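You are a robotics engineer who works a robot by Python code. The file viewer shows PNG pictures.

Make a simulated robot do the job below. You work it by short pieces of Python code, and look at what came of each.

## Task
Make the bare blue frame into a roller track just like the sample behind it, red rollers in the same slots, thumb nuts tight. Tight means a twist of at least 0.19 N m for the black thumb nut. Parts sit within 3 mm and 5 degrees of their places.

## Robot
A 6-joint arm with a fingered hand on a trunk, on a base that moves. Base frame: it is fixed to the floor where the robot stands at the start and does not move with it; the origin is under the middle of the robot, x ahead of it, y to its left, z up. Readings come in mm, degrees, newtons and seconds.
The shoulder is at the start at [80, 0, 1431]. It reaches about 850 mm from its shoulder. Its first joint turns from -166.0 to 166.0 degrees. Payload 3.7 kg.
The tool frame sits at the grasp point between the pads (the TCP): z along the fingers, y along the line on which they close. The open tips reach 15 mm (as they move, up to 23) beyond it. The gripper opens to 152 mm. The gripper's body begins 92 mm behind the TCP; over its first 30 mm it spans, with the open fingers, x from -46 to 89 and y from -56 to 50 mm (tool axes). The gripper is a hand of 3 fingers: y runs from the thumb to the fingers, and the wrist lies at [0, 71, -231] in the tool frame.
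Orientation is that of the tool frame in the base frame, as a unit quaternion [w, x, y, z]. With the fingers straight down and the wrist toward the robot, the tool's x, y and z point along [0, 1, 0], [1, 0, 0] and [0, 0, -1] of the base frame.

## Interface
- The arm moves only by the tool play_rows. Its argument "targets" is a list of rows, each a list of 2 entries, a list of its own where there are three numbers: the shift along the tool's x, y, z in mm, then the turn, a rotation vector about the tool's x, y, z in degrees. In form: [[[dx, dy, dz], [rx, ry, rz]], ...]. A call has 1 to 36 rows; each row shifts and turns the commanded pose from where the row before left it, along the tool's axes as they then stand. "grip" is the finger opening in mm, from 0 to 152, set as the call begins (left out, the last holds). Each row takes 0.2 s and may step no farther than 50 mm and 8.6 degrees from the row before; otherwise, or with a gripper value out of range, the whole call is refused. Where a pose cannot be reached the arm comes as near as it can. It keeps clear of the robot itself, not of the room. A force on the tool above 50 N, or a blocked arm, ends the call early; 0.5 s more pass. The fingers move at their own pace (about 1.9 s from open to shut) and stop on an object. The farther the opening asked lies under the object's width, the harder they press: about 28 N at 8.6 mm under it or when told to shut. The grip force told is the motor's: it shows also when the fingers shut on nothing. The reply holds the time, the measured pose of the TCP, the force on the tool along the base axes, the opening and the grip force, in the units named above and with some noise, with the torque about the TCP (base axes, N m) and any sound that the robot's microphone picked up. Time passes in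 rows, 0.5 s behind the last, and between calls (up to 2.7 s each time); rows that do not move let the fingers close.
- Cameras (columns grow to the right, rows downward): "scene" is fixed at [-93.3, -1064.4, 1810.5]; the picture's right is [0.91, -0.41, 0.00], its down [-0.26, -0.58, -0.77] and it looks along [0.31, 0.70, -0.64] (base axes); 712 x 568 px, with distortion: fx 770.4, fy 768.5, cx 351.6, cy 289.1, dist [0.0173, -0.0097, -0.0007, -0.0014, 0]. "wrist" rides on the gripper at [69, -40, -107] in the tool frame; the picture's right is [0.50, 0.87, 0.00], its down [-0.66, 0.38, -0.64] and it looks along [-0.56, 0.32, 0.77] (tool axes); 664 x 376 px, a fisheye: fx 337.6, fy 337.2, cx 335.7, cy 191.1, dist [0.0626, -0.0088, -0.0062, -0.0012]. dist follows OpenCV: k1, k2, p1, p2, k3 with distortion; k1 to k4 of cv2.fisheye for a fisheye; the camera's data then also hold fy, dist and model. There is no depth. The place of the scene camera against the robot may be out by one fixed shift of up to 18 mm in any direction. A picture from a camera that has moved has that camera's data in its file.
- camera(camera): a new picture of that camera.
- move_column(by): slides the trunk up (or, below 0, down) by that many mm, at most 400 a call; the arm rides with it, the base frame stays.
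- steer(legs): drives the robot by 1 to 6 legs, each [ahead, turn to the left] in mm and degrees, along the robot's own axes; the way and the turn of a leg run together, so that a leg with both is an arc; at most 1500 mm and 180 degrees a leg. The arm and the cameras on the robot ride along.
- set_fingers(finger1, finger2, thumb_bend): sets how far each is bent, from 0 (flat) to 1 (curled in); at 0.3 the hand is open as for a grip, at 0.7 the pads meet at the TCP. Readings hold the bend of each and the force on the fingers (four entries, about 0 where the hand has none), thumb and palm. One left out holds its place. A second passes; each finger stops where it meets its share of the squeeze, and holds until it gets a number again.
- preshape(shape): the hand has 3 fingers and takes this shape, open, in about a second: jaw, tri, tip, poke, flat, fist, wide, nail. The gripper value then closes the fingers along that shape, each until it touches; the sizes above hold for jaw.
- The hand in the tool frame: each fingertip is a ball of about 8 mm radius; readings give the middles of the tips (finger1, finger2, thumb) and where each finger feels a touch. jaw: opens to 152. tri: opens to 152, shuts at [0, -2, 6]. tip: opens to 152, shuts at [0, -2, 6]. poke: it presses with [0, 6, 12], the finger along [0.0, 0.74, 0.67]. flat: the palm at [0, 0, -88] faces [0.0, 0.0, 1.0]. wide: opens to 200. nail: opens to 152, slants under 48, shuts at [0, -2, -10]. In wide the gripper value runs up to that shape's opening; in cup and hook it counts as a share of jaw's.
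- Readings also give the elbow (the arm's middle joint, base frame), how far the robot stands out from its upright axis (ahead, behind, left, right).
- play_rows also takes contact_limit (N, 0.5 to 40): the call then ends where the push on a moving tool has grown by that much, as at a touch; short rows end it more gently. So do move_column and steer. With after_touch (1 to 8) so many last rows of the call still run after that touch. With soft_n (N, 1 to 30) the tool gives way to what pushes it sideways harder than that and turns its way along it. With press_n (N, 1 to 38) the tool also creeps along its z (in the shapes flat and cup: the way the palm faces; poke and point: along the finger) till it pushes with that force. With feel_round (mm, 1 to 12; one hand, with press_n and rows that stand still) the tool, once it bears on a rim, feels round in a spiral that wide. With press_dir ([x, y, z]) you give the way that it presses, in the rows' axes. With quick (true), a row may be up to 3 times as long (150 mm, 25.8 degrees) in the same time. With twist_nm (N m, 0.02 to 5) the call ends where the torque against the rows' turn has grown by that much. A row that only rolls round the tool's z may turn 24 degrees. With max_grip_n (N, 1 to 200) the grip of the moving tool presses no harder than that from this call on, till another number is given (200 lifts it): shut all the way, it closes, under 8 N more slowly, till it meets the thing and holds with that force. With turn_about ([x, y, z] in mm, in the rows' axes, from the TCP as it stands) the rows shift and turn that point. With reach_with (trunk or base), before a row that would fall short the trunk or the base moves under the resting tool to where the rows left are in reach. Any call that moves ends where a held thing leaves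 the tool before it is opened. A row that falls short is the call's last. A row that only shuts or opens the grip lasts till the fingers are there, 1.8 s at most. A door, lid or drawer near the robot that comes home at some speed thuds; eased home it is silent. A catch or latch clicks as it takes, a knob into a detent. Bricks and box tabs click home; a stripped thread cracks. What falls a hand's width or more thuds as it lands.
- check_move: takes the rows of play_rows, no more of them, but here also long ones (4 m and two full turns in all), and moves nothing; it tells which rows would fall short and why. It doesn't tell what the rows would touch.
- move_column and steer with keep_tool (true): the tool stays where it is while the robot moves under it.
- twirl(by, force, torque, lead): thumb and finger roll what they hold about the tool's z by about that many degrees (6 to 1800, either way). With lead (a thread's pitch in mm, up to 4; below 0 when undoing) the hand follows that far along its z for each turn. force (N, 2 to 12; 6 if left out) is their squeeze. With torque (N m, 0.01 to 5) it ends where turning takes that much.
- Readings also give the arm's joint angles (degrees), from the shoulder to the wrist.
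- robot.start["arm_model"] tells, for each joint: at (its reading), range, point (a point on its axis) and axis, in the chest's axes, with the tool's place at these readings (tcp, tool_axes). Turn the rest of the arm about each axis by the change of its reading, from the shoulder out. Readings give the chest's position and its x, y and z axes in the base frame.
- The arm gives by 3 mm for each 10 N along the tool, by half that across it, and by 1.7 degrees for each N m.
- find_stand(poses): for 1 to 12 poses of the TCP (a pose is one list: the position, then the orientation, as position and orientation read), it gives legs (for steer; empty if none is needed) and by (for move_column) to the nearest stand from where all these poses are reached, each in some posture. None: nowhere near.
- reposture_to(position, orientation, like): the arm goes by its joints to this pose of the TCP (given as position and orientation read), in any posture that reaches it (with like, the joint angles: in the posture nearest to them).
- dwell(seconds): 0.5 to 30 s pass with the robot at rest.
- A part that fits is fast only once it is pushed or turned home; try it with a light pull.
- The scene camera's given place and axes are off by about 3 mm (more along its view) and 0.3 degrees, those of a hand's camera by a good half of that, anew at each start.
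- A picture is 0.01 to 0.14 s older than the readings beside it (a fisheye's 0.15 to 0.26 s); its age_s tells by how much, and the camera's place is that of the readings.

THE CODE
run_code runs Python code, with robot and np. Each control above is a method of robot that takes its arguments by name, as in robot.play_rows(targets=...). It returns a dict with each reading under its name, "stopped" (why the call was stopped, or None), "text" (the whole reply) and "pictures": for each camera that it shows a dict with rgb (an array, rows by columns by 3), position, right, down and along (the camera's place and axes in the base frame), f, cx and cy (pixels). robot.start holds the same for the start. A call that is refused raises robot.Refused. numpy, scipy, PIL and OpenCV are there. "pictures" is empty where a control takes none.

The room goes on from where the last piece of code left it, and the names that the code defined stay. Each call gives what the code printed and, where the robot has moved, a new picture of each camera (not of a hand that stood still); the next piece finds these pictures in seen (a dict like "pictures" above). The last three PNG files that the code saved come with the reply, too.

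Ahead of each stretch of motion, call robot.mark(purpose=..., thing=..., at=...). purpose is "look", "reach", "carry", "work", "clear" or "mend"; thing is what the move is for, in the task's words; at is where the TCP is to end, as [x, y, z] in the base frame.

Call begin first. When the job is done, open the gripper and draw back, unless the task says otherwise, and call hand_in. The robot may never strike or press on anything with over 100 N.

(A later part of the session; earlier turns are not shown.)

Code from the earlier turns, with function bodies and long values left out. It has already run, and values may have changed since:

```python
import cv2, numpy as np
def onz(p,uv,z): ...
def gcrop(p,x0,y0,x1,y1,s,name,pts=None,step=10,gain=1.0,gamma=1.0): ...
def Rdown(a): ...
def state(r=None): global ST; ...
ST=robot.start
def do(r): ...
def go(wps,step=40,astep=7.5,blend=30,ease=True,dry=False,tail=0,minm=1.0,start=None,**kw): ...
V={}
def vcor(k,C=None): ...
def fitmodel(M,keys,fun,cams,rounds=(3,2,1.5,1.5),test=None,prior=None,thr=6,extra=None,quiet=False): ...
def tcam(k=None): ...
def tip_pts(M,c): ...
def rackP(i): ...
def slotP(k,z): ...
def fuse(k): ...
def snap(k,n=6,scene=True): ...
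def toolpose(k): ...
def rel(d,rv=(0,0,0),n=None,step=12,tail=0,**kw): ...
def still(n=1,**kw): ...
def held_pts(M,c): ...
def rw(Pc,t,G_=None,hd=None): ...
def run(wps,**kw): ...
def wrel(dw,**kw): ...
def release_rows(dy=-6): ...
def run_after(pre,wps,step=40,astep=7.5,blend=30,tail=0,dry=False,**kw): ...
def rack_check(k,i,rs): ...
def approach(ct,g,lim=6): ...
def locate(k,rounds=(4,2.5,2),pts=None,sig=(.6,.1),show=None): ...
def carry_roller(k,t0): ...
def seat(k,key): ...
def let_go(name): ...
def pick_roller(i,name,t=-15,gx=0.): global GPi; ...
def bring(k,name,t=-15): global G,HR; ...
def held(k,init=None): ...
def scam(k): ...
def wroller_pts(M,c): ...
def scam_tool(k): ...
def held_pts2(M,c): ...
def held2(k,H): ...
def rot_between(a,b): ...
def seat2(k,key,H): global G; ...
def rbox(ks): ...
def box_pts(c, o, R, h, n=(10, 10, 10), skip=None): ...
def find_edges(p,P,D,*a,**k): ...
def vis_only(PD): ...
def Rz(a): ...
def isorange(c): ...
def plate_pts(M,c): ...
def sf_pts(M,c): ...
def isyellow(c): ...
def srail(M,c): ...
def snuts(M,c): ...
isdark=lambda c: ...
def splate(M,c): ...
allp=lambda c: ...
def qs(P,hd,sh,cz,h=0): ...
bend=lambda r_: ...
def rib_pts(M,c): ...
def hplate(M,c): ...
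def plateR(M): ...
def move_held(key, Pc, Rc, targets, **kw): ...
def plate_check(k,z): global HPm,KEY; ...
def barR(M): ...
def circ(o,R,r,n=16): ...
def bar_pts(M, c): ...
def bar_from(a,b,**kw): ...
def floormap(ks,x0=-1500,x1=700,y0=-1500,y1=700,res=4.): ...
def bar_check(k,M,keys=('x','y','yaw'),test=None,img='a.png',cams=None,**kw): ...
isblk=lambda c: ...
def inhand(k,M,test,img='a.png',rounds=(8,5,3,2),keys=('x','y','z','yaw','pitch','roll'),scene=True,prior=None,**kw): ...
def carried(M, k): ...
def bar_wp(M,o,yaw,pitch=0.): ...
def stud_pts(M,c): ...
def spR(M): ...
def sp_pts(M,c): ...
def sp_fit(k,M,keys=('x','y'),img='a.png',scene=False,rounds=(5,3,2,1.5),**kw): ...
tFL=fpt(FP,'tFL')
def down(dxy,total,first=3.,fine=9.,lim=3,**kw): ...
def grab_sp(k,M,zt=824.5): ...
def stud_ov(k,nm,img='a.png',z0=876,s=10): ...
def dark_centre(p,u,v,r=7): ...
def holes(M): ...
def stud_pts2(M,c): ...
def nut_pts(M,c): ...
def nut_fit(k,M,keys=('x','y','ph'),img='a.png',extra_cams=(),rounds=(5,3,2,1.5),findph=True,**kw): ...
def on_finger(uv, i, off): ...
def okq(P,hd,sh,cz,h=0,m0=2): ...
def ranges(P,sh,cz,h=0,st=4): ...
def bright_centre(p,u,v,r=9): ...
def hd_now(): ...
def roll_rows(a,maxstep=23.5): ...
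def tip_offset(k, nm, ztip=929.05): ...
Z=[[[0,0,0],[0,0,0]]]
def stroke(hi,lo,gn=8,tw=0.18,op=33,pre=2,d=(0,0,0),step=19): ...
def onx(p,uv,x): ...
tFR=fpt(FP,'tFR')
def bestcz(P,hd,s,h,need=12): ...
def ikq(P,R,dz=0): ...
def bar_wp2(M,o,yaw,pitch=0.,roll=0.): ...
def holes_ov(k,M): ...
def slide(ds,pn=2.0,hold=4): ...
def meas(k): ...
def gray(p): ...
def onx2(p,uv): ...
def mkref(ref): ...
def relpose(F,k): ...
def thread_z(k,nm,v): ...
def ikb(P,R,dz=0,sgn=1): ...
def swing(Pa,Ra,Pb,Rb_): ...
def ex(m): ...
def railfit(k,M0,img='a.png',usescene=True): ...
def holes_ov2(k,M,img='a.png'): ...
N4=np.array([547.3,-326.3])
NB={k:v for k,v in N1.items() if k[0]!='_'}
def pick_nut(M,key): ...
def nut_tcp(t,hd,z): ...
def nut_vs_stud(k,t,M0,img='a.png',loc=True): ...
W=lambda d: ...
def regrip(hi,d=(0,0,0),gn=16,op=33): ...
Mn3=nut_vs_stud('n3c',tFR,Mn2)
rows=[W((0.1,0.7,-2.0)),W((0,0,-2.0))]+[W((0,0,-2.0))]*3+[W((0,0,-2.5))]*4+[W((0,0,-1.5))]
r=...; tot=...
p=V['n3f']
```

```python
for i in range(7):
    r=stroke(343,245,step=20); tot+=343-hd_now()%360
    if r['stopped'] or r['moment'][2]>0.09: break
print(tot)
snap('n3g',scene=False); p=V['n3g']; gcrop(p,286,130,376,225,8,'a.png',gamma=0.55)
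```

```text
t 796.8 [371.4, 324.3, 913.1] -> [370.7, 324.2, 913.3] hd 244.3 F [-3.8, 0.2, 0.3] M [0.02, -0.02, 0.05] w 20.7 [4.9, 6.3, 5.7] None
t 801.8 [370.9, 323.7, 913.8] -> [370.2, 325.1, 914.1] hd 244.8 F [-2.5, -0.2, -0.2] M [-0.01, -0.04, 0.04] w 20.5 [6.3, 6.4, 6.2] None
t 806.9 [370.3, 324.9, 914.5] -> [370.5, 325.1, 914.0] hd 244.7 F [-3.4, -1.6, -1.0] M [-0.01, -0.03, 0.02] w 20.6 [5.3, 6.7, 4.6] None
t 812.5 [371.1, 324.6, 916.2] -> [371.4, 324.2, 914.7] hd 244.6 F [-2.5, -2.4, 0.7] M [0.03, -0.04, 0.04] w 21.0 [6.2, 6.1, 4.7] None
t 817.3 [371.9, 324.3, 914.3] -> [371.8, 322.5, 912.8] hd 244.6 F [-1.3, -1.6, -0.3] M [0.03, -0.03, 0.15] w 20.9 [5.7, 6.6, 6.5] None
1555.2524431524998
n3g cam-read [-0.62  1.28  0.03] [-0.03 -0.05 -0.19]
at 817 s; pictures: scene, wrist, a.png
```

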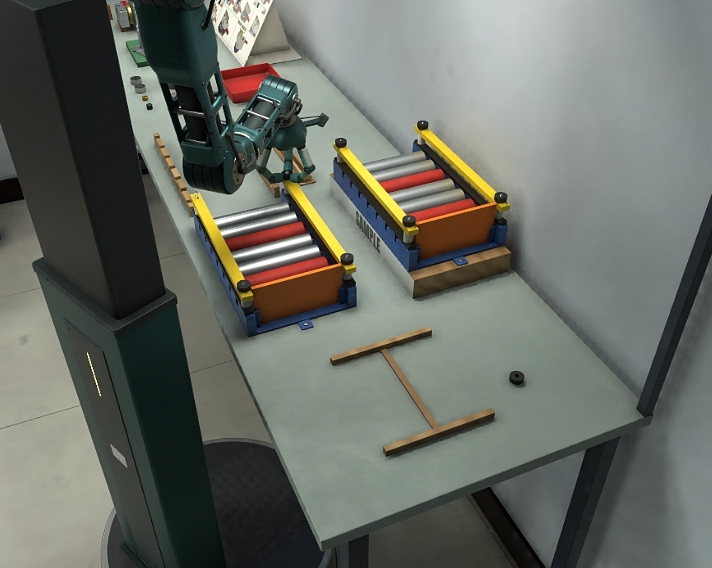

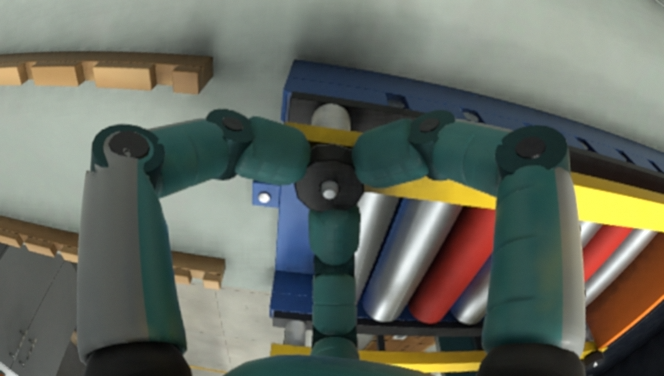

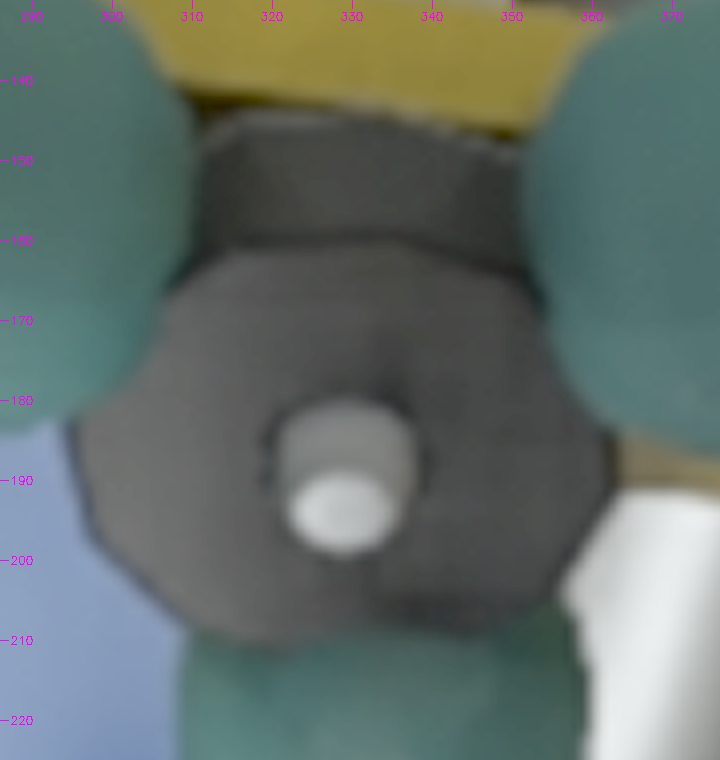

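```python
regrip(325,d=(-0.4,0.5,0))
r=do(robot.play_rows(targets=Z*3+[[[0,0,0],[0,0,3.0]]]*26,grip=0,max_grip_n=16,twist_nm=0.28))
print(ST['fingertips'],ST['finger forces'])
```

```text
open: p [370.8, 323.9, 913.7] F [0.4, -0.7, 0.2] M [-0.01, -0.04, 0.01]
t 829.1 stop stopped in row 27: the torque grew by the amount asked; the commanded pose is now the measured one | p [370.6, 323.0, 913.9] hd -103.67 z [-0.005, 0.009, -1.0] | F [1.1, -0.4, 0.4] M [0.06, 0.02, 0.23] | w 20.8 gf 16.6 [11.1, 12.8, 0.0, 0.0, 14.2, 0.0] | cz 1475.2
[[14.1, 8.4, -10.6], [-14.0, 8.2, -10.8], [-0.2, -18.8, -10.8]] [11.1, 12.8, 0.0, 0.0, 14.2, 0.0]
at 829 s; pictures: scene, wrist
```

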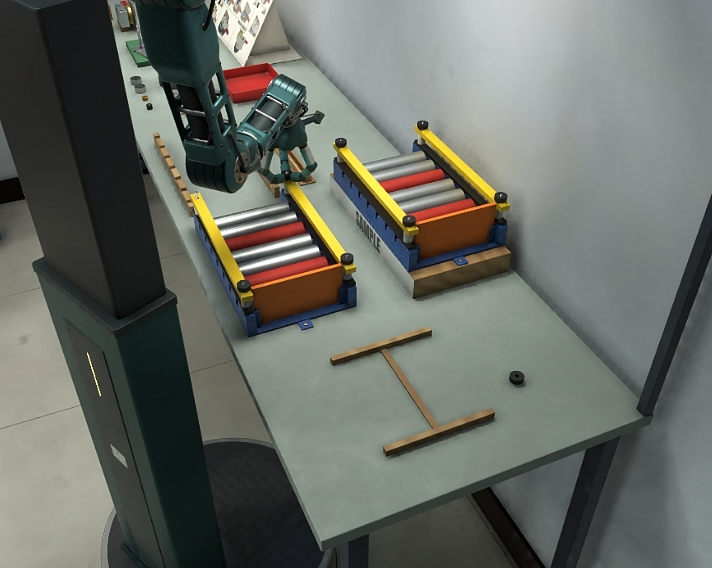

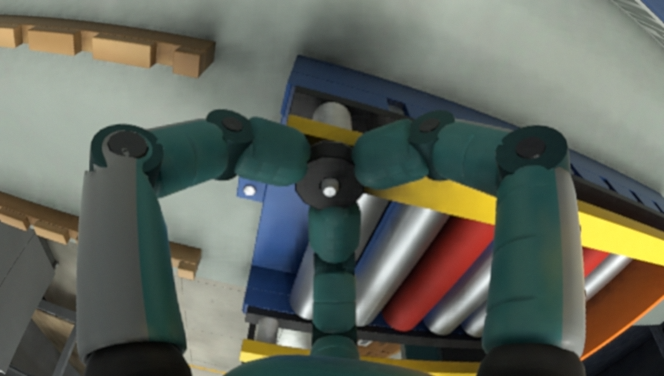

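```python
p=vcor('n3a'); N4w=onz(p,dark_centre(p,629,36,r=9),831.5)[0]; print(N4w)
N4t=(N4w[:2]+N4+[-1.5,1.5])/2; print(N4t)
robot.mark(purpose='clear',thing='black thumb nut',at=[371,315,955])
r=still(1,grip=37)
p_,R_=state()
wps=[((p_[0],p_[1],955),R_),((375,150,968),Rdown(235)),((385,-20,968),Rdown(208)),((450,-190,963),Rdown(184)),((N4t[0],N4t[1],958),Rdown(170))]
rows=go(wps,dry=2,step=46,blend=20)
robot.mark(purpose='reach',thing='black thumb nut',at=[N4t[0],N4t[1],818])
r=run(wps,step=46,blend=20)
r=do(robot.move_column(by=-113))
snap('n4a')
Mn=nut_fit('n4a',dict(NB,x=N4t[0],y=N4t[1],z=831.3,r=12.8),rounds=(9,5,3,2))
```

```text
[ 543.64 -325.12  831.5 ]
[ 544.72 -324.96]
t 830.9 stop None | p [371.3, 324.0, 912.8] hd -104.25 z [-0.003, 0.006, -1.0] | F [-0.8, 1.1, 0.1] M [0.0, -0.01, 0.0] | w 37.3 gf 0.1 [0.0, 0.1, 0.1, 0.0, 0.0, 0.0] | cz 1475.2
[371. 324. 928.] tilt 0 [-22.   5.  96.  22. -68. 146.]
[372. 314. 954.] tilt 0 [-20.   5. 103.  21. -73. 149.]
[372. 269. 959.] tilt 0 [-15.  -0. 110.  21. -75. 149.]
[373. 223. 963.] tilt 0 [ -8.  -5. 116.  21. -77. 149.]
[374. 178. 966.] tilt 0 [ -1.  -9. 120.  22. -78. 147.]
[376. 133. 968.] tilt 0 [  9. -11. 123.  24. -80. 144.]
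[379.  87. 968.] tilt 0 [ 19. -13. 125.  26. -80. 141.]
[381.  42. 968.] tilt 0 [ 29. -14. 125.  27. -82. 138.]
[384.  -3. 968.] tilt 0 [ 39. -13. 124.  29. -83. 136.]
[395. -47. 967.] tilt 0 [ 47.  -9. 121.  29. -84. 135.]
[412. -89. 966.] tilt 0 [ 53.  -4. 116.  29. -84. 135.]
[ 428. -132.  965.] tilt 0 [ 58.   1. 110.  29. -82. 136.]
[ 444. -174.  963.] tilt 0 [ 61.   6. 103.  27. -80. 137.]
[ 466. -214.  962.] tilt 0 [ 63.  12.  95.  26. -77. 139.]
[ 493. -251.  961.] tilt 0 [ 64.  19.  84.  25. -72. 140.]
[ 519. -288.  959.] tilt 0 [ 65.  27.  71.  25. -66. 140.]
[ 536. -313.  958.] tilt 0 [ 65.  33.  61.  24. -61. 140.]
[ 545. -325.  958.] tilt 0 [ 66.  36.  54.  25. -58. 140.]
rows 18 audit (22.0, 12.8, 1132)
rows 18 audit (22.0, 12.8, 1132)
t 835.5 stop None | p [544.3, -324.6, 958.1] hd -189.66 z [0.0, 0.0, -1.0] | F [-0.2, 0.3, 0.3] M [-0.01, -0.01, -0.01] | w 37.3 gf 0.2 [0.0, 0.1, 0.0, 0.0, 0.0, 0.1] | cz 1475.7
t 837.4 stop None | p [544.2, -326.9, 846.2] hd -189.66 z [0.0, 0.0, -1.0] | F [-0.5, -1.2, -0.7] M [0.0, 0.04, 0.05] | w 37.3 gf 0.1 [0.0, 0.0, 0.0, 0.0, 0.0, 0.1] | cz 1361.7
n4a cam-read [ 0.11  2.79 -0.69] [ 0.05 -0.2   0.05]
 n 64 med 0.31;
{'x': (545.72, 0.06), 'y': (-323.13, 0.05), 'ph': (23.32, 1.82)}
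in tool [-2.57 -1.04 14.56]
at 837 s; pictures: scene, wrist, a.png
```

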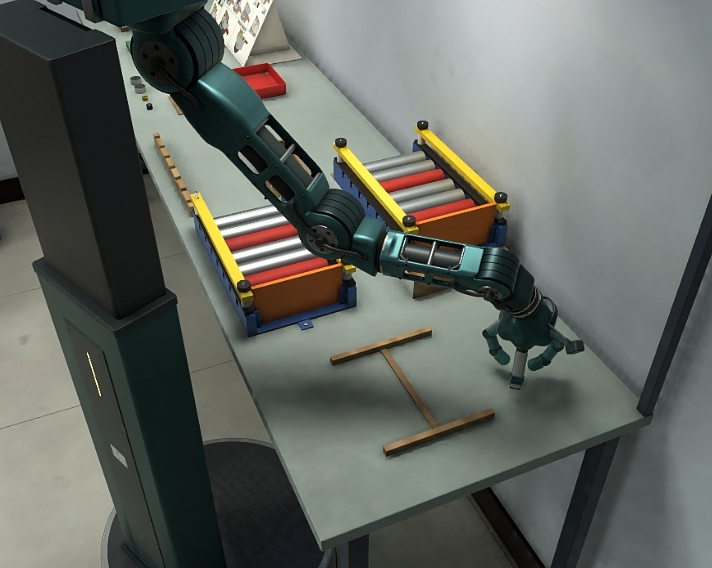

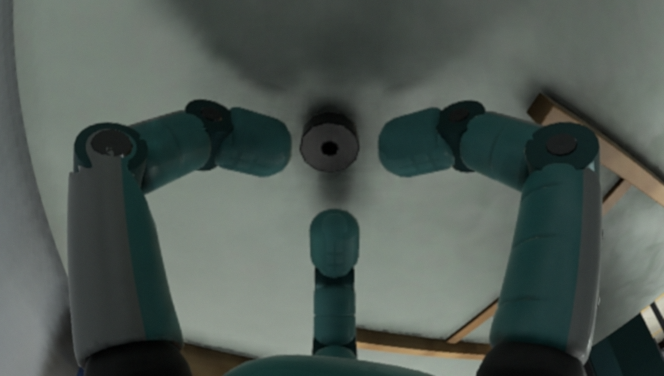

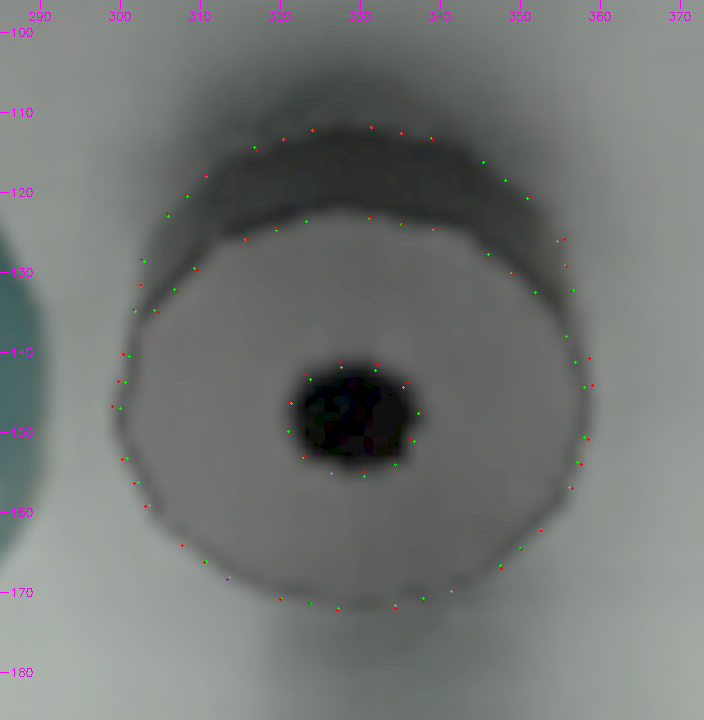

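```python
Mn['_g']=Mn['_g']+[0.4,0.2,0]
pick_nut(Mn,'n4a')
robot.mark(purpose='carry',thing='black thumb nut',at=[tFL[0],tFL[1],916])
r=do(robot.play_rows(targets=[[[0,0,-6],[0,0,0]],[[0,0,-8],[0,0,0]],[[0,0,-8],[0,0,0]]]+Z))
print(ST['fingertips'],ST['finger forces'])
snap('n4b')
p_,R_=toolpose('n4b'); c=p_+R_@np.array([-.5,-.8,-15])
Mn2=nut_fit('n4b',dict(NB,x=c[0],y=c[1],z=c[2],r=12.7,h=10),keys=('x','y','z','ph','tx','ty'),prior={'z':2,'tx':3,'ty':3})
```

```text
t 839.7 stop stopped in row 6: the force on the tool changed by as much as was asked; the commanded pose now lies on the row's line, as far along as the tool got | p [547.0, -323.8, 818.5] hd -189.66 z [0.0, 0.0, -1.0] | F [0.2, 0.5, 1.3] M [0.01, 0.0, 0.01] | w 36.9 gf 0.2 [0.8, 0.0, 0.0, 0.0, 0.1, 0.0] | cz 1361.6
t 841.6 stop None | p [545.5, -322.2, 816.3] hd -189.66 z [0.0, 0.0, -1.0] | F [-1.1, 0.1, 3.1] M [-0.01, 0.01, 0.01] | w 21.7 gf 6.5 [5.9, 5.9, 0.0, 0.1, 5.0, 0.0] | cz 1361.7
[[16.1, 9.3, -10.6], [-16.6, 9.4, -10.3], [0.0, -18.2, -11.0]] [5.9, 5.9, 0.0, 0.1, 5.0, 0.0]
t 842.5 stop None | p [545.7, -323.2, 837.9] hd -189.66 z [0.002, 0.001, -1.0] | F [0.0, -0.4, -0.5] M [-0.02, 0.0, -0.02] | w 21.8 gf 6.7 [4.8, 4.9, 0.1, 0.0, 3.7, 0.1] | cz 1361.7
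[[16.1, 9.3, -10.6], [-16.6, 9.4, -10.3], [0.0, -19.7, -10.1]] [4.8, 4.9, 0.1, 0.0, 3.7, 0.1]
n4b cam-read [-1.89  0.89 -1.36] [-0.05 -0.12  0.01]
 n 42 med 0.18;
{'x': (544.46, 0.11), 'y': (-322.11, 0.26), 'z': (852.47, 0.35), 'ph': (21.7, 1.87), 'tx': (0.84, 0.74), 'ty': (-0.17, 0.6)}
in tool [ -0.63   0.39 -15.25]
at 843 s; pictures: scene, wrist, a.png
```

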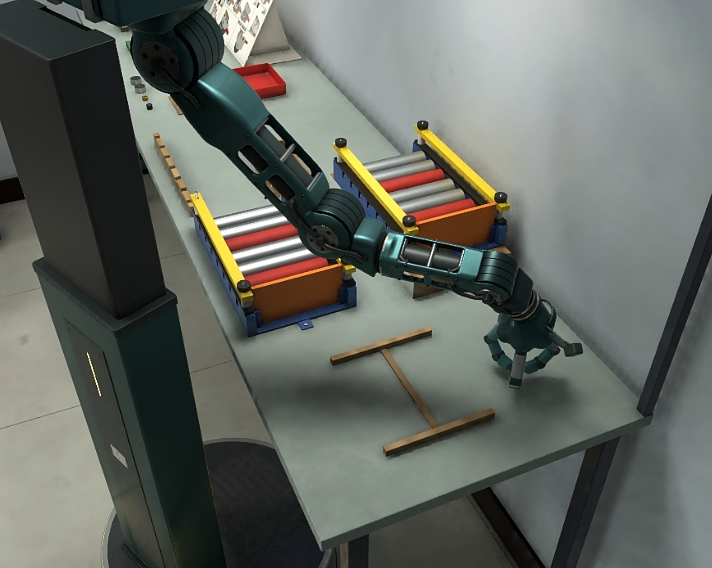

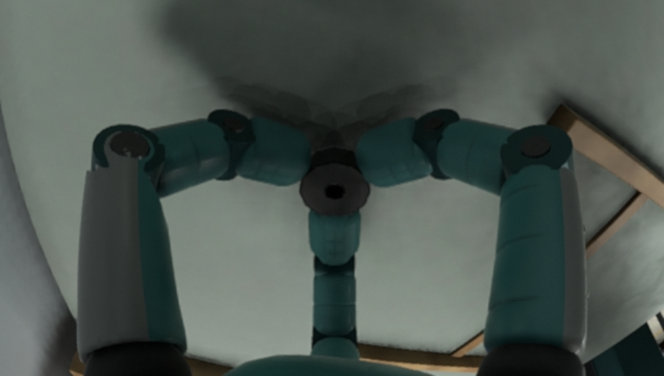

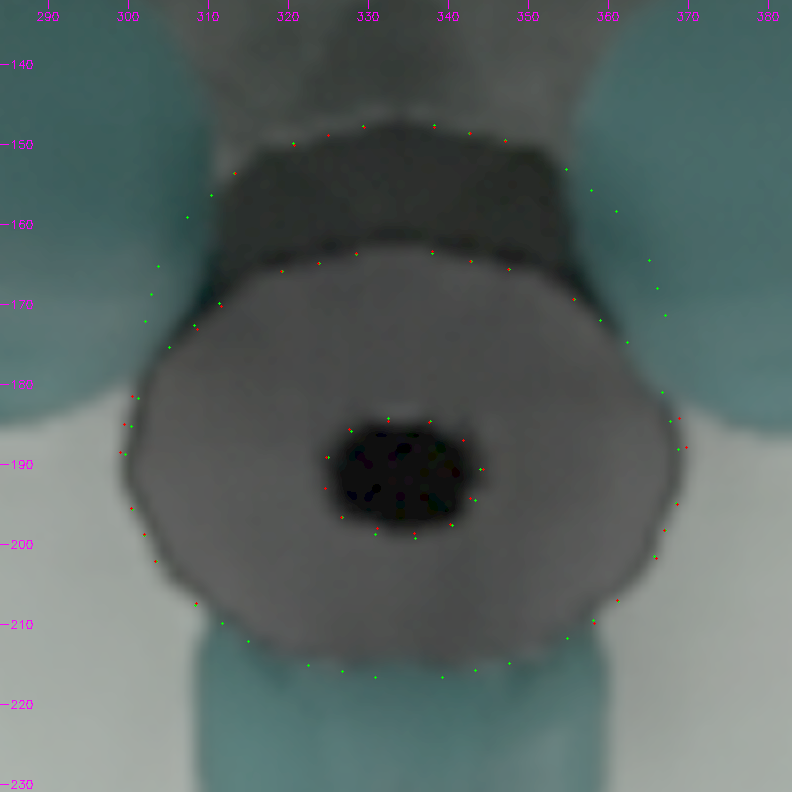

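```python
r=do(robot.move_column(by=113))
GN=np.array([-0.5,0.2,-15.3])
wps=[((445,-160,964),Rdown(200)),((378,20,968),Rdown(242)),((305,200,966),Rdown(290)),((188,310,955),Rdown(337)),nut_tcp(tFL,346,934)]
rows=go(wps,dry=2,step=45)
r=run(wps,step=45,tail=2)
snap('n4c'); Mn3=nut_vs_stud('n4c',tFL,Mn2)
```

```text
t 844.5 stop None | p [545.3, -322.9, 950.4] hd -189.66 z [0.0, 0.0, -1.0] | F [-0.2, -0.1, 0.6] M [0.0, -0.04, 0.02] | w 21.8 gf 5.9 [4.7, 5.0, 0.0, 0.1, 3.8, 0.0] | cz 1474.9
[ 538. -310.  951.] tilt 0 [ 65.  33.  59.  26. -60. 138.]
[ 522. -285.  954.] tilt 0 [ 65.  28.  69.  27. -66. 136.]
[ 499. -247.  957.] tilt 0 [ 64.  21.  81.  29. -74. 133.]
[ 476. -210.  960.] tilt 0 [ 63.  15.  91.  31. -80. 130.]
[ 453. -172.  963.] tilt 0 [ 61.   9. 100.  33. -85. 127.]
[ 437. -137.  964.] tilt 0 [ 59.   5. 106.  35. -89. 124.]
[ 425. -105.  965.] tilt 0 [ 56.   1. 110.  36. -92. 121.]
[413. -74. 966.] tilt 0 [ 53.  -2. 113.  38. -95. 118.]
[401. -42. 967.] tilt 0 [ 49.  -4. 116.  39. -97. 116.]
[389. -10. 967.] tilt 0 [ 44.  -7. 119.  39. -99. 114.]
[378.  21. 968.] tilt 0 [  39.   -9.  121.   40. -100.  113.]
[366.  49. 968.] tilt 0 [  33.  -10.  122.   40. -101.  111.]
[355.  77. 967.] tilt 0 [  27.  -11.  123.   40. -101.  111.]
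[344. 105. 967.] tilt 0 [  20.  -12.  123.   41. -102.  110.]
[332. 132. 967.] tilt 0 [  13.  -12.  123.   41. -102.  110.]
[321. 160. 966.] tilt 0 [   5.  -11.  123.   41. -102.  110.]
[309. 187. 966.] tilt 0 [  -2.  -10.  121.   41. -102.  109.]
[294. 209. 965.] tilt 0 [  -8.   -9.  120.   41. -103.  109.]
[276. 227. 963.] tilt 0 [ -14.   -8.  119.   41. -103.  107.]
[258. 244. 962.] tilt 0 [ -19.   -7.  118.   41. -104.  106.]
[239. 262. 960.] tilt 0 [ -25.   -6.  116.   42. -105.  104.]
[221. 279. 958.] tilt 0 [ -31.   -4.  114.   42. -106.  103.]
[202. 296. 956.] tilt 0 [ -36.   -2.  112.   42. -107.  101.]
[185. 313. 950.] tilt 0 [ -41.   -0.  108.   42. -107.   98.]
[173. 323. 940.] tilt 0 [ -44.    1.  104.   42. -107.   94.]
[168. 328. 934.] tilt 0 [ -45.    2.  102.   41. -106.   93.]
rows 26 audit (7.9, 12.2, 1132)
rows 26 audit (7.9, 12.2, 1132)
t 850.6 stop None | p [171.9, 329.6, 933.7] hd -14.38 z [-0.0, -0.003, -1.0] | F [-0.4, 0.3, 0.2] M [0.0, -0.03, -0.02] | w 21.1 gf 5.8 [4.9, 4.7, 0.0, 0.0, 4.2, 0.0] | cz 1474.8
n4c cam-read [-1.8   1.45  0.63] [-0.04  0.   -0.02]
n4c edges 51 med 0.30 view [-0.61 -0.64  0.5   0.04 -0.16  0.14]
 n 43 med 0.21;
{'x': (170.2, 0.09), 'y': (329.76, 0.24), 'z': (948.12, 0.32), 'ph': (-12.63, 1.86), 'tx': (0.34, 0.73), 'ty': (-0.98, 0.58)}
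in tool [ -0.53   0.32 -14.96]
nut - stud [ 2.23  2.19 19.07] tool [170.01 330.31 933.16]
at 851 s; pictures: scene, wrist, b.png, t.png, a.png
```

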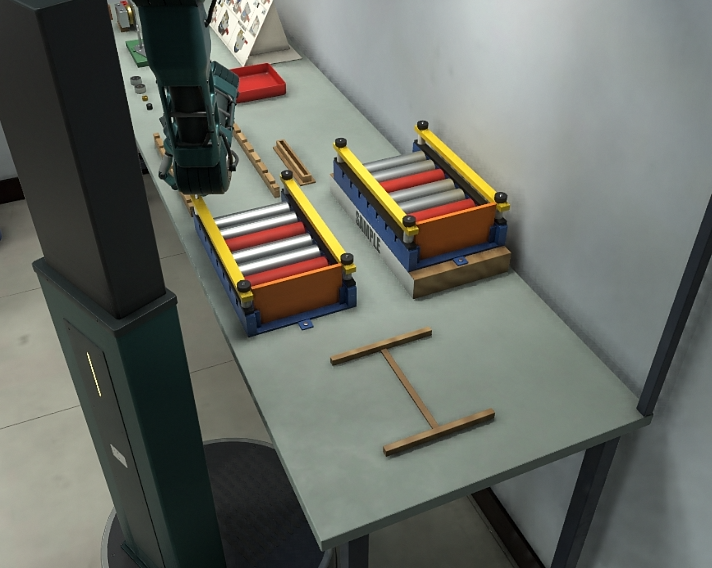

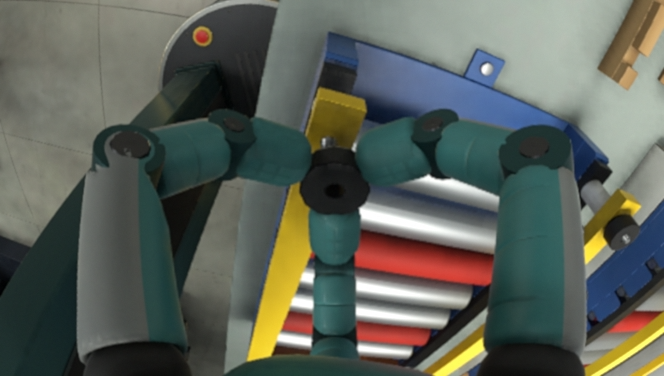

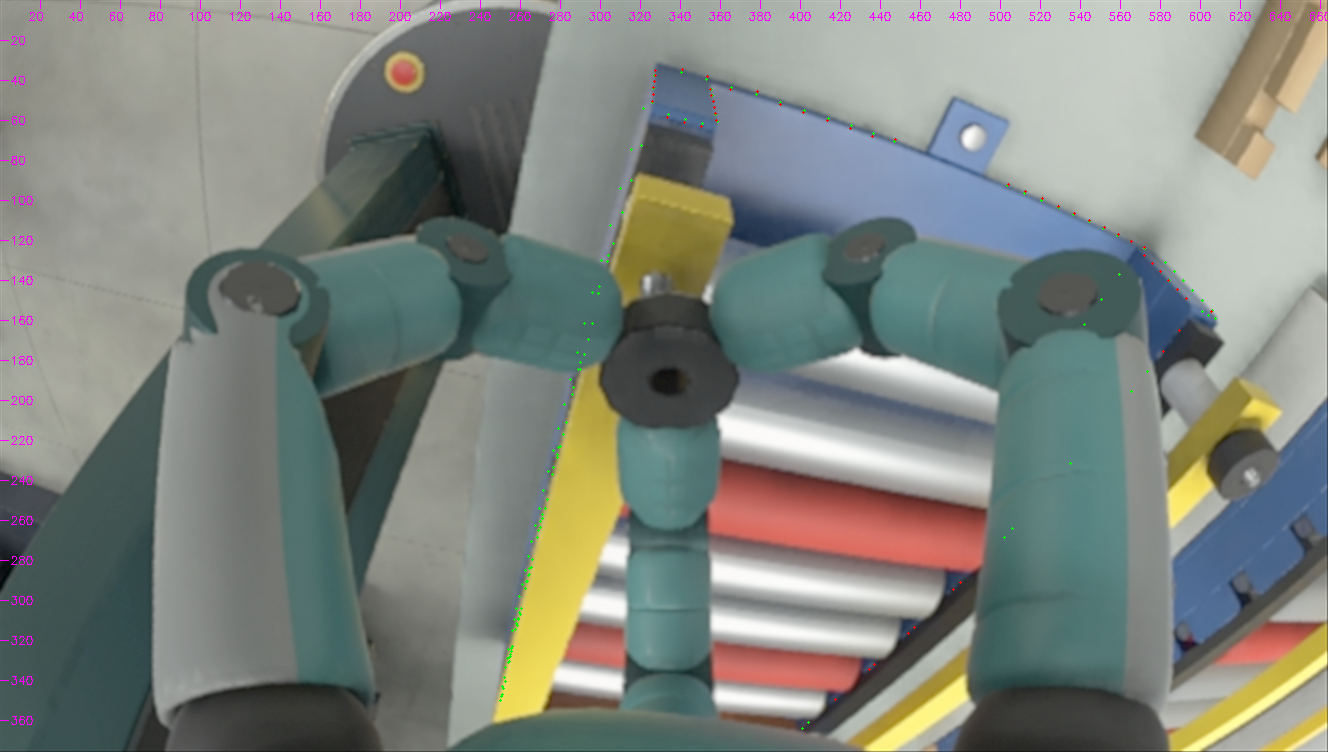

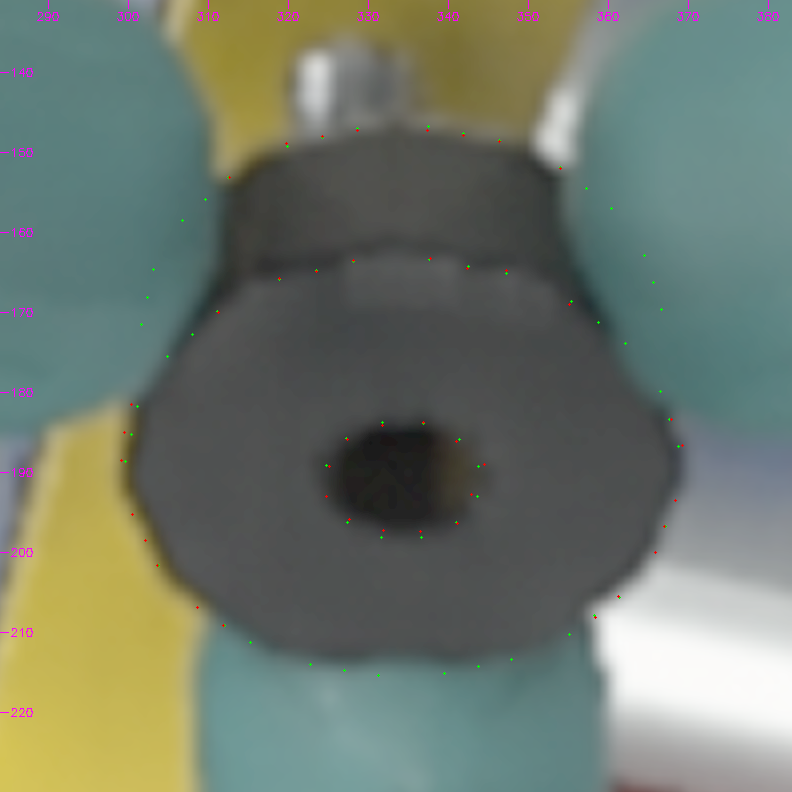

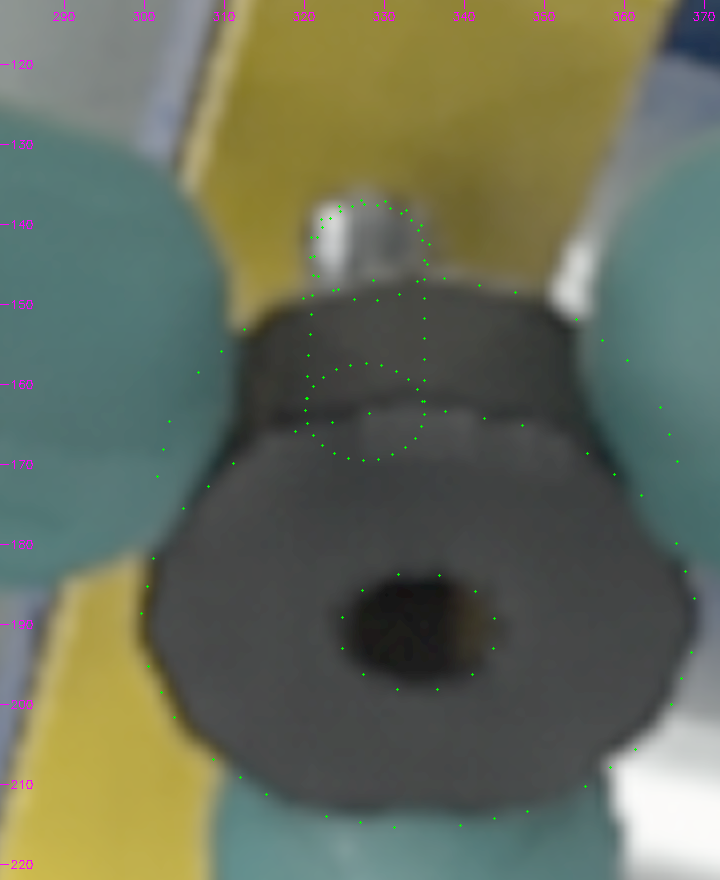

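```python
Rt=state()[1]
r=do(robot.play_rows(targets=[W((-1.8,-1.5,-2.0)),W((0,0,-1.5))]+Z*2))
snap('n4d'); Mn4=nut_vs_stud('n4d',tFL,Mn3)
```

```text
t 852.6 stop None | p [170.2, 327.7, 931.9] hd -14.38 z [-0.002, -0.001, -1.0] | F [0.4, 0.3, 0.6] M [-0.02, 0.01, 0.01] | w 21.2 gf 6.1 [5.0, 4.6, 0.0, 0.0, 4.2, 0.0] | cz 1474.8
n4d cam-read [-1.23 -0.14 -1.28] [-0.16 -0.04  0.06]
n4d edges 55 med 0.29 view [-0.9  -0.87  0.68  0.09 -0.09 -0.06]
 n 40 med 0.24;
{'x': (168.56, 0.1), 'y': (327.05, 0.26), 'z': (945.04, 0.35), 'ph': (18.76, 1.89), 'tx': (-0.77, 0.84), 'ty': (-0.84, 0.6)}
in tool [ -0.63   0.29 -14.97]
nut - stud [ 0.6  -0.52 15.98] tool [168.41 327.71 930.06]
at 853 s; pictures: scene, wrist, b.png, t.png, a.png
```

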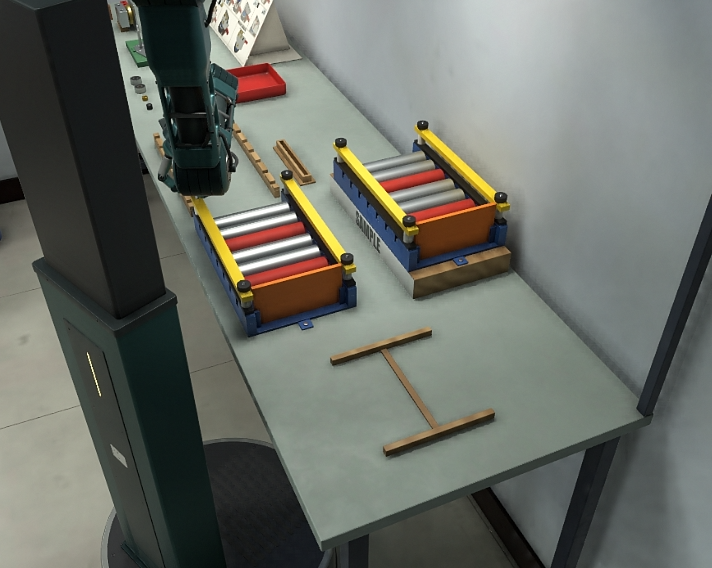

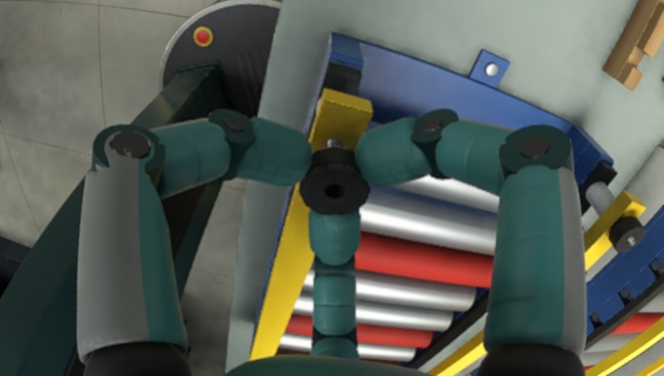

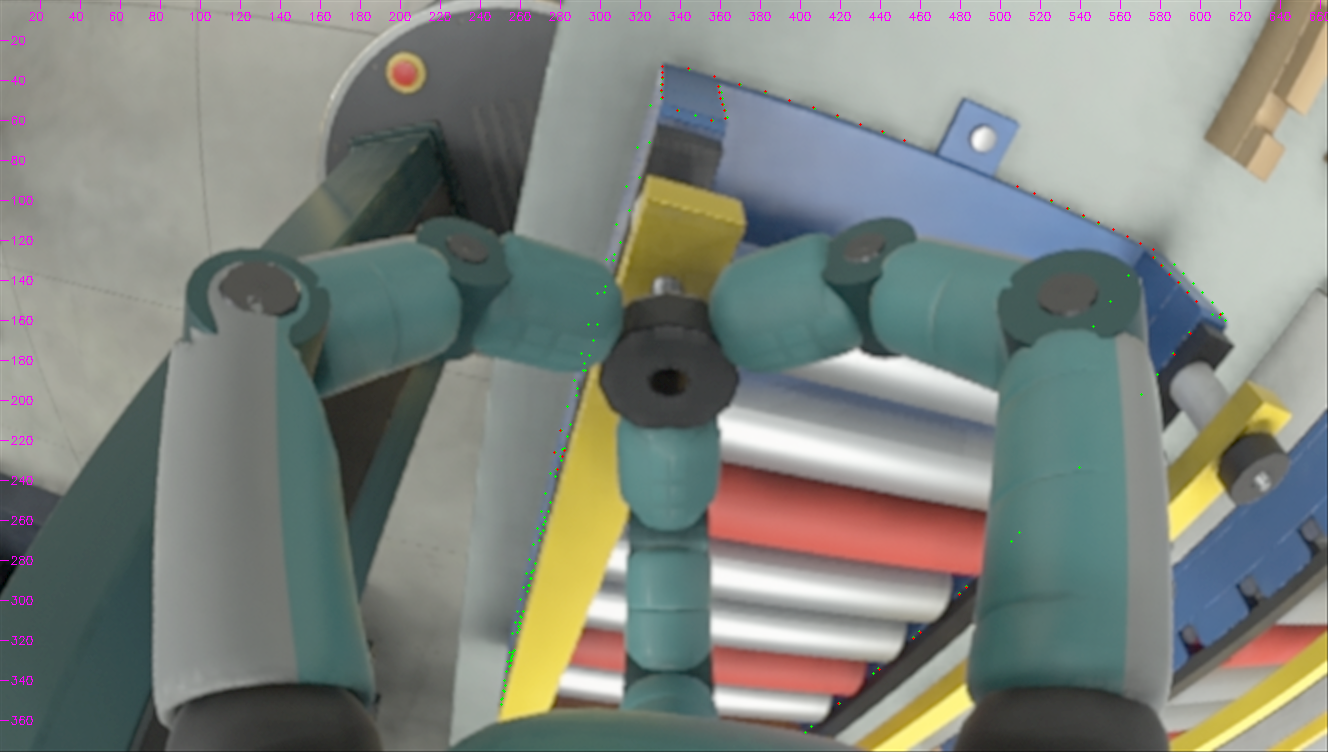

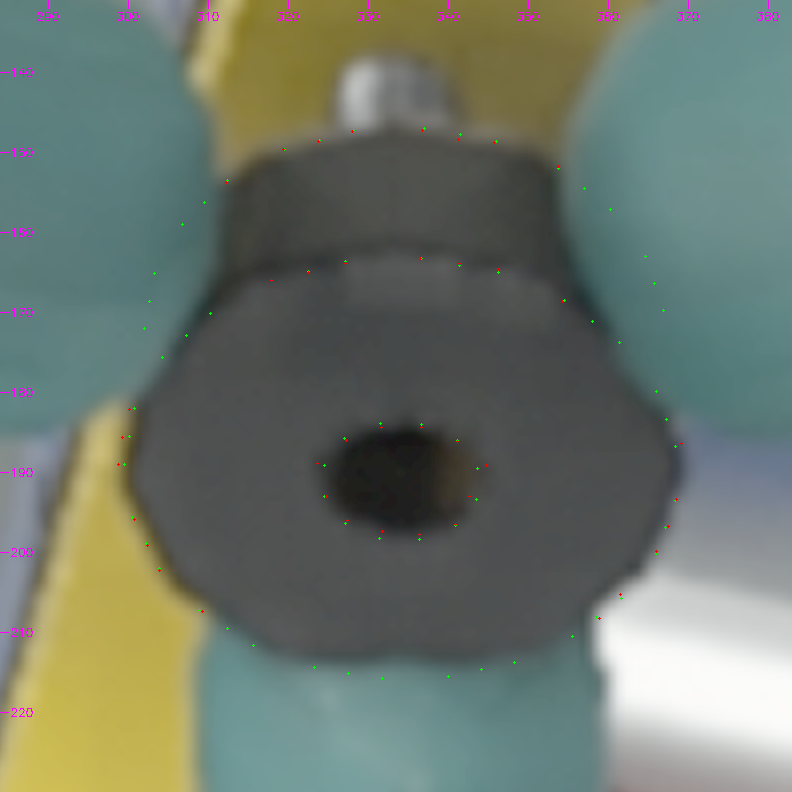

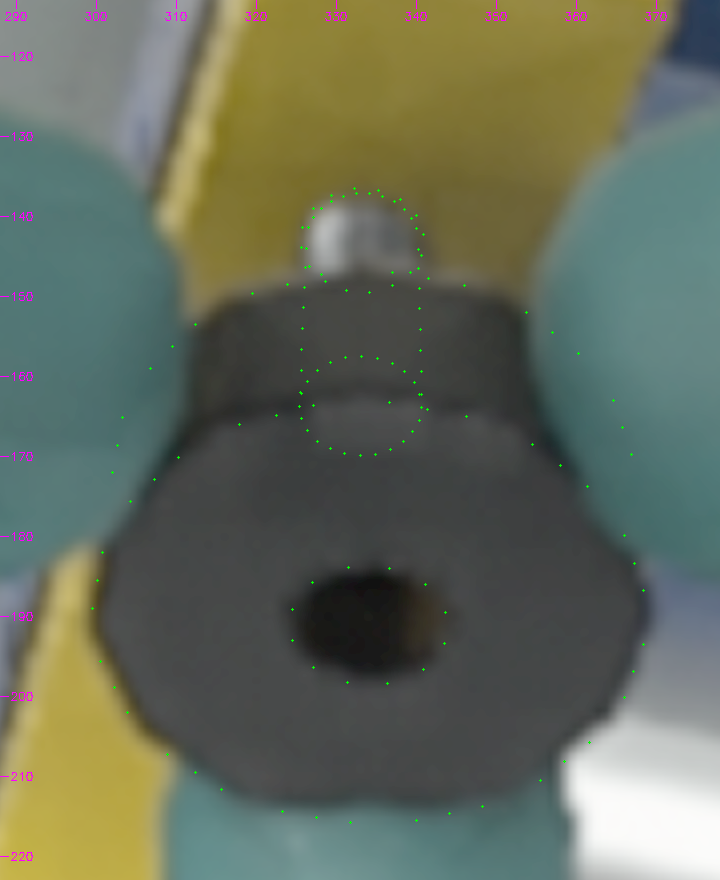

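```python
Rt=state()[1]
rows=[W((-0.3,0.1,-1.5))]+[W((0,0,-1.8))]*2+[W((0,0,-2.4))]*4+[W((0,0,-1.2))]
r=do(robot.play_rows(targets=rows,contact_limit=3))
print(ST['fingertips'],ST['finger forces'])
if r['position'][2]>922:
    snap('n4e'); Mn4=nut_vs_stud('n4e',tFL,Mn4)
```

```text
t 854.7 stop None | p [169.2, 328.0, 916.4] hd -14.38 z [-0.002, -0.001, -1.0] | F [-0.3, 0.2, 1.3] M [-0.02, 0.02, -0.04] | w 21.5 gf 5.8 [5.1, 5.2, 0.0, 0.0, 4.3, 0.0] | cz 1474.9
[[16.2, 8.6, -11.1], [-16.1, 8.9, -11.4], [0.1, -19.1, -11.5]] [5.1, 5.2, 0.0, 0.0, 4.3, 0.0]
at 855 s; pictures: scene, wrist
```

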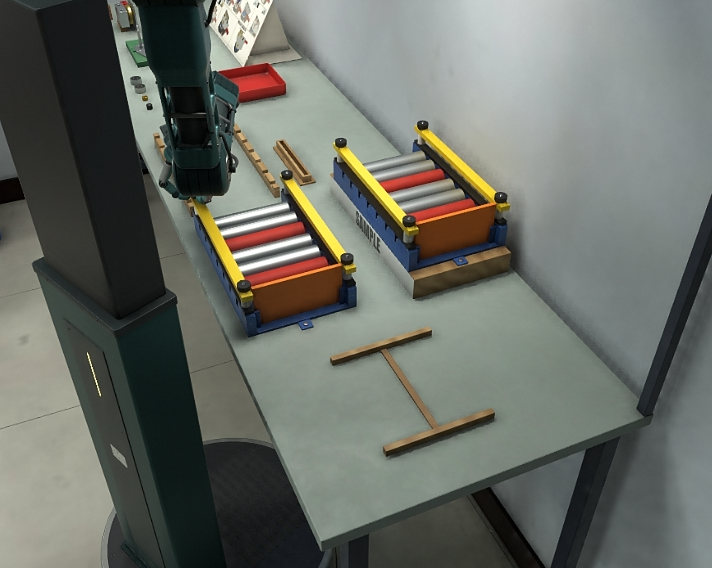

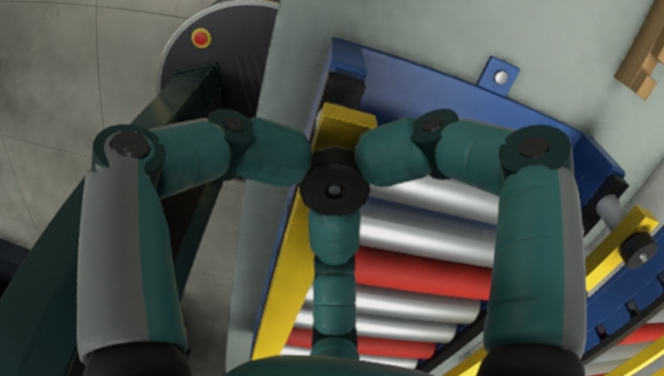

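```python
robot.mark(purpose='work',thing='black thumb nut',at=[tFL[0],tFL[1],914])
print(robot.check_move(targets=roll_rows(72,12)+roll_rows(-87,20))['text'])
r=do(robot.play_rows(targets=roll_rows(72,12),press_n=2.5,twist_nm=0.15)); tot=72
print(ST["joints allow a turn about the tool's z of"],ST['joint angles'])
assert r['stopped'] is None
for i in range(5):
    r=stroke(360,273,d=(0,0,-0.5) if i==1 else (0,0,0),step=18); tot+=360-hd_now()%360
    if r['stopped'] or r['moment'][2]>0.11: break
print(tot)
snap('n4f',scene=False); p=V['n4f']; gcrop(p,286,130,376,225,8,'a.png',gamma=0.55)
```

```text
every row is in reach
fingertips at the last pose, as now bent (base frame): [[177.0, 344.0, 927.0], [178.0, 312.0, 927.0], [150.0, 328.0, 927.0]]
t 856.4 stop None | p [169.6, 328.3, 916.2] hd -86.68 z [-0.002, 0.004, -1.0] | F [-1.4, 0.3, 0.6] M [0.01, 0.01, 0.01] | w 21.9 gf 6.3 [4.2, 4.9, 0.0, 0.0, 4.1, 0.0] | cz 1474.8
[0.0, -90.0] [-53.9, -9.9, 0.0, 110.3, 12.5, -62.2, 160.9]
t 861.0 [168.0, 328.1, 914.1] -> [169.5, 328.5, 914.6] hd 272.6 F [2.5, 0.7, 0.2] M [0.0, 0.02, 0.04] w 22.1 [5.8, 5.5, 3.4] None
t 865.8 [169.1, 328.0, 913.6] -> [169.6, 327.3, 913.9] hd 272.4 F [2.3, -1.2, 0.4] M [0.01, 0.04, 0.02] w 21.5 [6.6, 5.7, 4.2] None
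t 870.6 [168.2, 327.3, 914.4] -> [169.0, 327.7, 913.9] hd 272.2 F [2.3, -2.1, 0.1] M [0.04, 0.02, 0.02] w 21.7 [6.5, 4.7, 3.8] None
t 875.5 [168.3, 328.4, 913.5] -> [168.6, 326.0, 914.0] hd 272.7 F [0.5, -3.5, -0.6] M [0.04, 0.0, 0.01] w 20.9 [5.5, 6.1, 4.3] None
t 880.6 [168.9, 328.6, 913.8] -> [169.0, 327.3, 913.2] hd 272.6 F [0.6, -1.1, -0.9] M [-0.01, -0.05, 0.05] w 19.6 [6.2, 6.6, 5.1] None
509.3959741911038
n4f cam-read [ 0.28 -0.07  0.91] [-0.07 -0.08 -0.02]
at 881 s; pictures: scene, wrist, a.png
```

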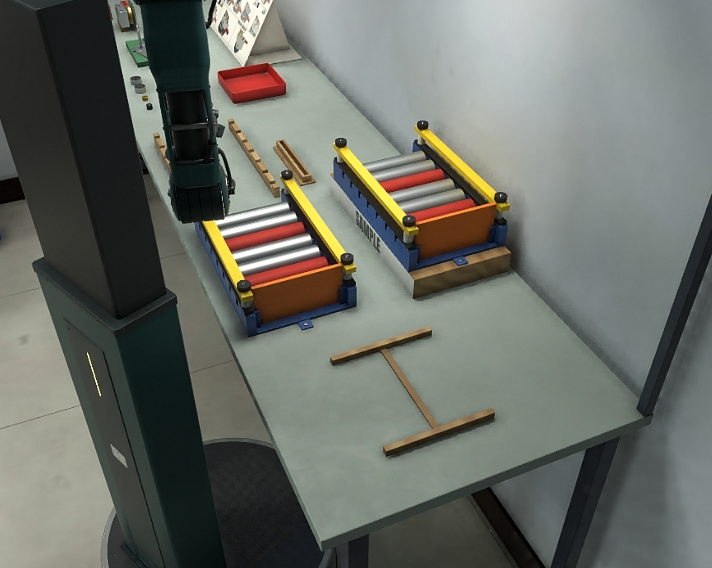

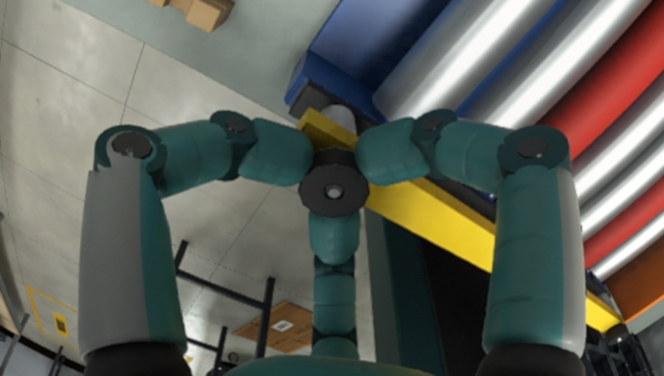

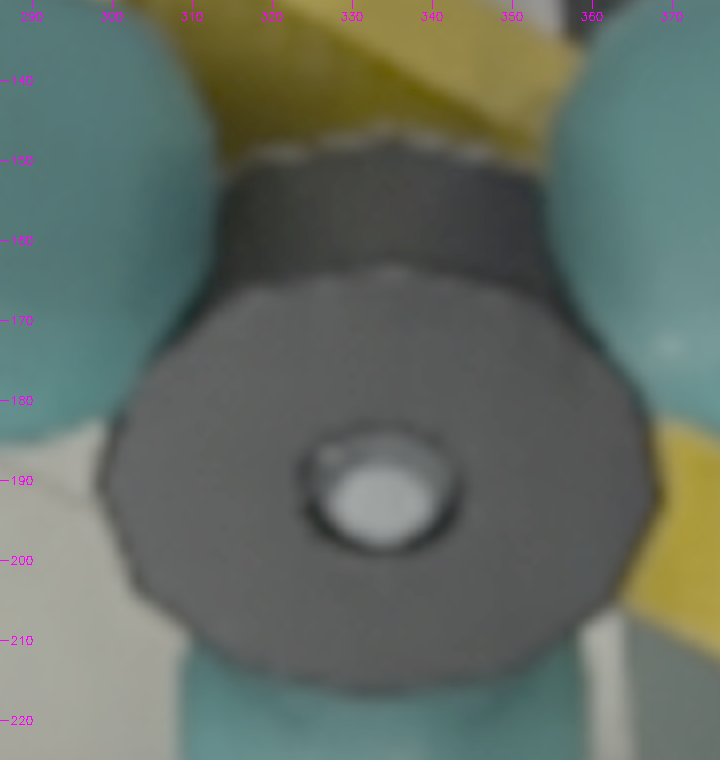

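```python
for i in range(14):
    r=stroke(360,273,d=(0.3,-0.3,0) if i==0 else (0,0,0),step=18); tot+=360-hd_now()%360
    if r['stopped'] or r['moment'][2]>0.09: break
print(tot)
snap('n4g',scene=False); p=V['n4g']; gcrop(p,286,130,376,225,8,'a.png',gamma=0.55)
```

```text
t 885.6 [168.9, 327.6, 913.1] -> [168.5, 326.9, 912.8] hd 272.6 F [-0.7, -0.7, 0.4] M [0.01, -0.05, 0.04] w 22.3 [5.1, 5.7, 3.3] None
t 890.6 [168.1, 327.6, 915.1] -> [167.6, 328.4, 915.1] hd 272.6 F [-2.8, 0.0, 0.2] M [0.03, -0.06, 0.01] w 21.4 [5.8, 6.5, 4.6] None
t 895.2 [169.1, 328.8, 914.4] -> [168.6, 326.9, 913.8] hd 273.0 F [-0.4, 0.4, 0.3] M [0.05, -0.01, 0.03] w 21.0 [4.7, 5.6, 3.8] None
t 900.0 [168.2, 329.0, 914.8] -> [168.5, 329.5, 914.2] hd 273.0 F [-1.0, 0.3, -0.7] M [0.0, -0.01, 0.03] w 21.3 [5.8, 6.6, 3.8] None
t 904.6 [168.5, 327.8, 915.0] -> [169.6, 328.7, 914.3] hd 272.9 F [0.1, -0.3, -0.4] M [0.0, 0.0, -0.01] w 21.3 [5.7, 6.3, 4.0] None
t 909.3 [169.3, 329.2, 913.9] -> [169.5, 328.4, 913.8] hd 273.0 F [0.8, -2.4, 0.3] M [0.07, -0.02, 0.05] w 21.5 [6.2, 5.7, 4.3] None
t 914.1 [167.8, 328.8, 913.5] -> [168.7, 326.6, 914.5] hd 272.5 F [2.1, -1.9, -1.0] M [-0.01, 0.03, 0.04] w 21.2 [5.7, 5.1, 4.3] None
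t 918.8 [168.2, 329.5, 914.8] -> [168.5, 326.2, 913.2] hd 272.5 F [-1.5, -2.0, -1.3] M [0.03, 0.01, 0.03] w 21.6 [4.5, 5.9, 4.8] None
t 923.3 [169.1, 327.8, 915.2] -> [169.1, 327.4, 913.5] hd 272.9 F [0.2, 0.5, -1.2] M [0.0, -0.03, 0.02] w 22.5 [4.6, 5.5, 4.4] None
t 928.1 [169.9, 329.0, 914.4] -> [169.4, 325.8, 914.6] hd 272.5 F [-1.7, -1.6, 0.1] M [0.02, -0.02, 0.06] w 21.2 [5.9, 7.5, 4.0] None
t 933.0 [167.2, 326.0, 915.4] -> [168.1, 328.3, 914.6] hd 273.2 F [-1.0, -1.5, 0.8] M [0.01, -0.02, 0.09] w 20.3 [5.4, 6.3, 4.6] None
t 937.6 [168.4, 328.8, 914.5] -> [169.5, 327.1, 913.7] hd 272.6 F [2.0, -4.4, 0.5] M [0.0, -0.01, 0.15] w 21.9 [5.3, 6.8, 5.1] None
1556.0549454968298
n4g cam-read [-1.09 -0.43 -1.44] [-0.02 -0.12  0.14]
at 938 s; pictures: scene, wrist, a.png
```

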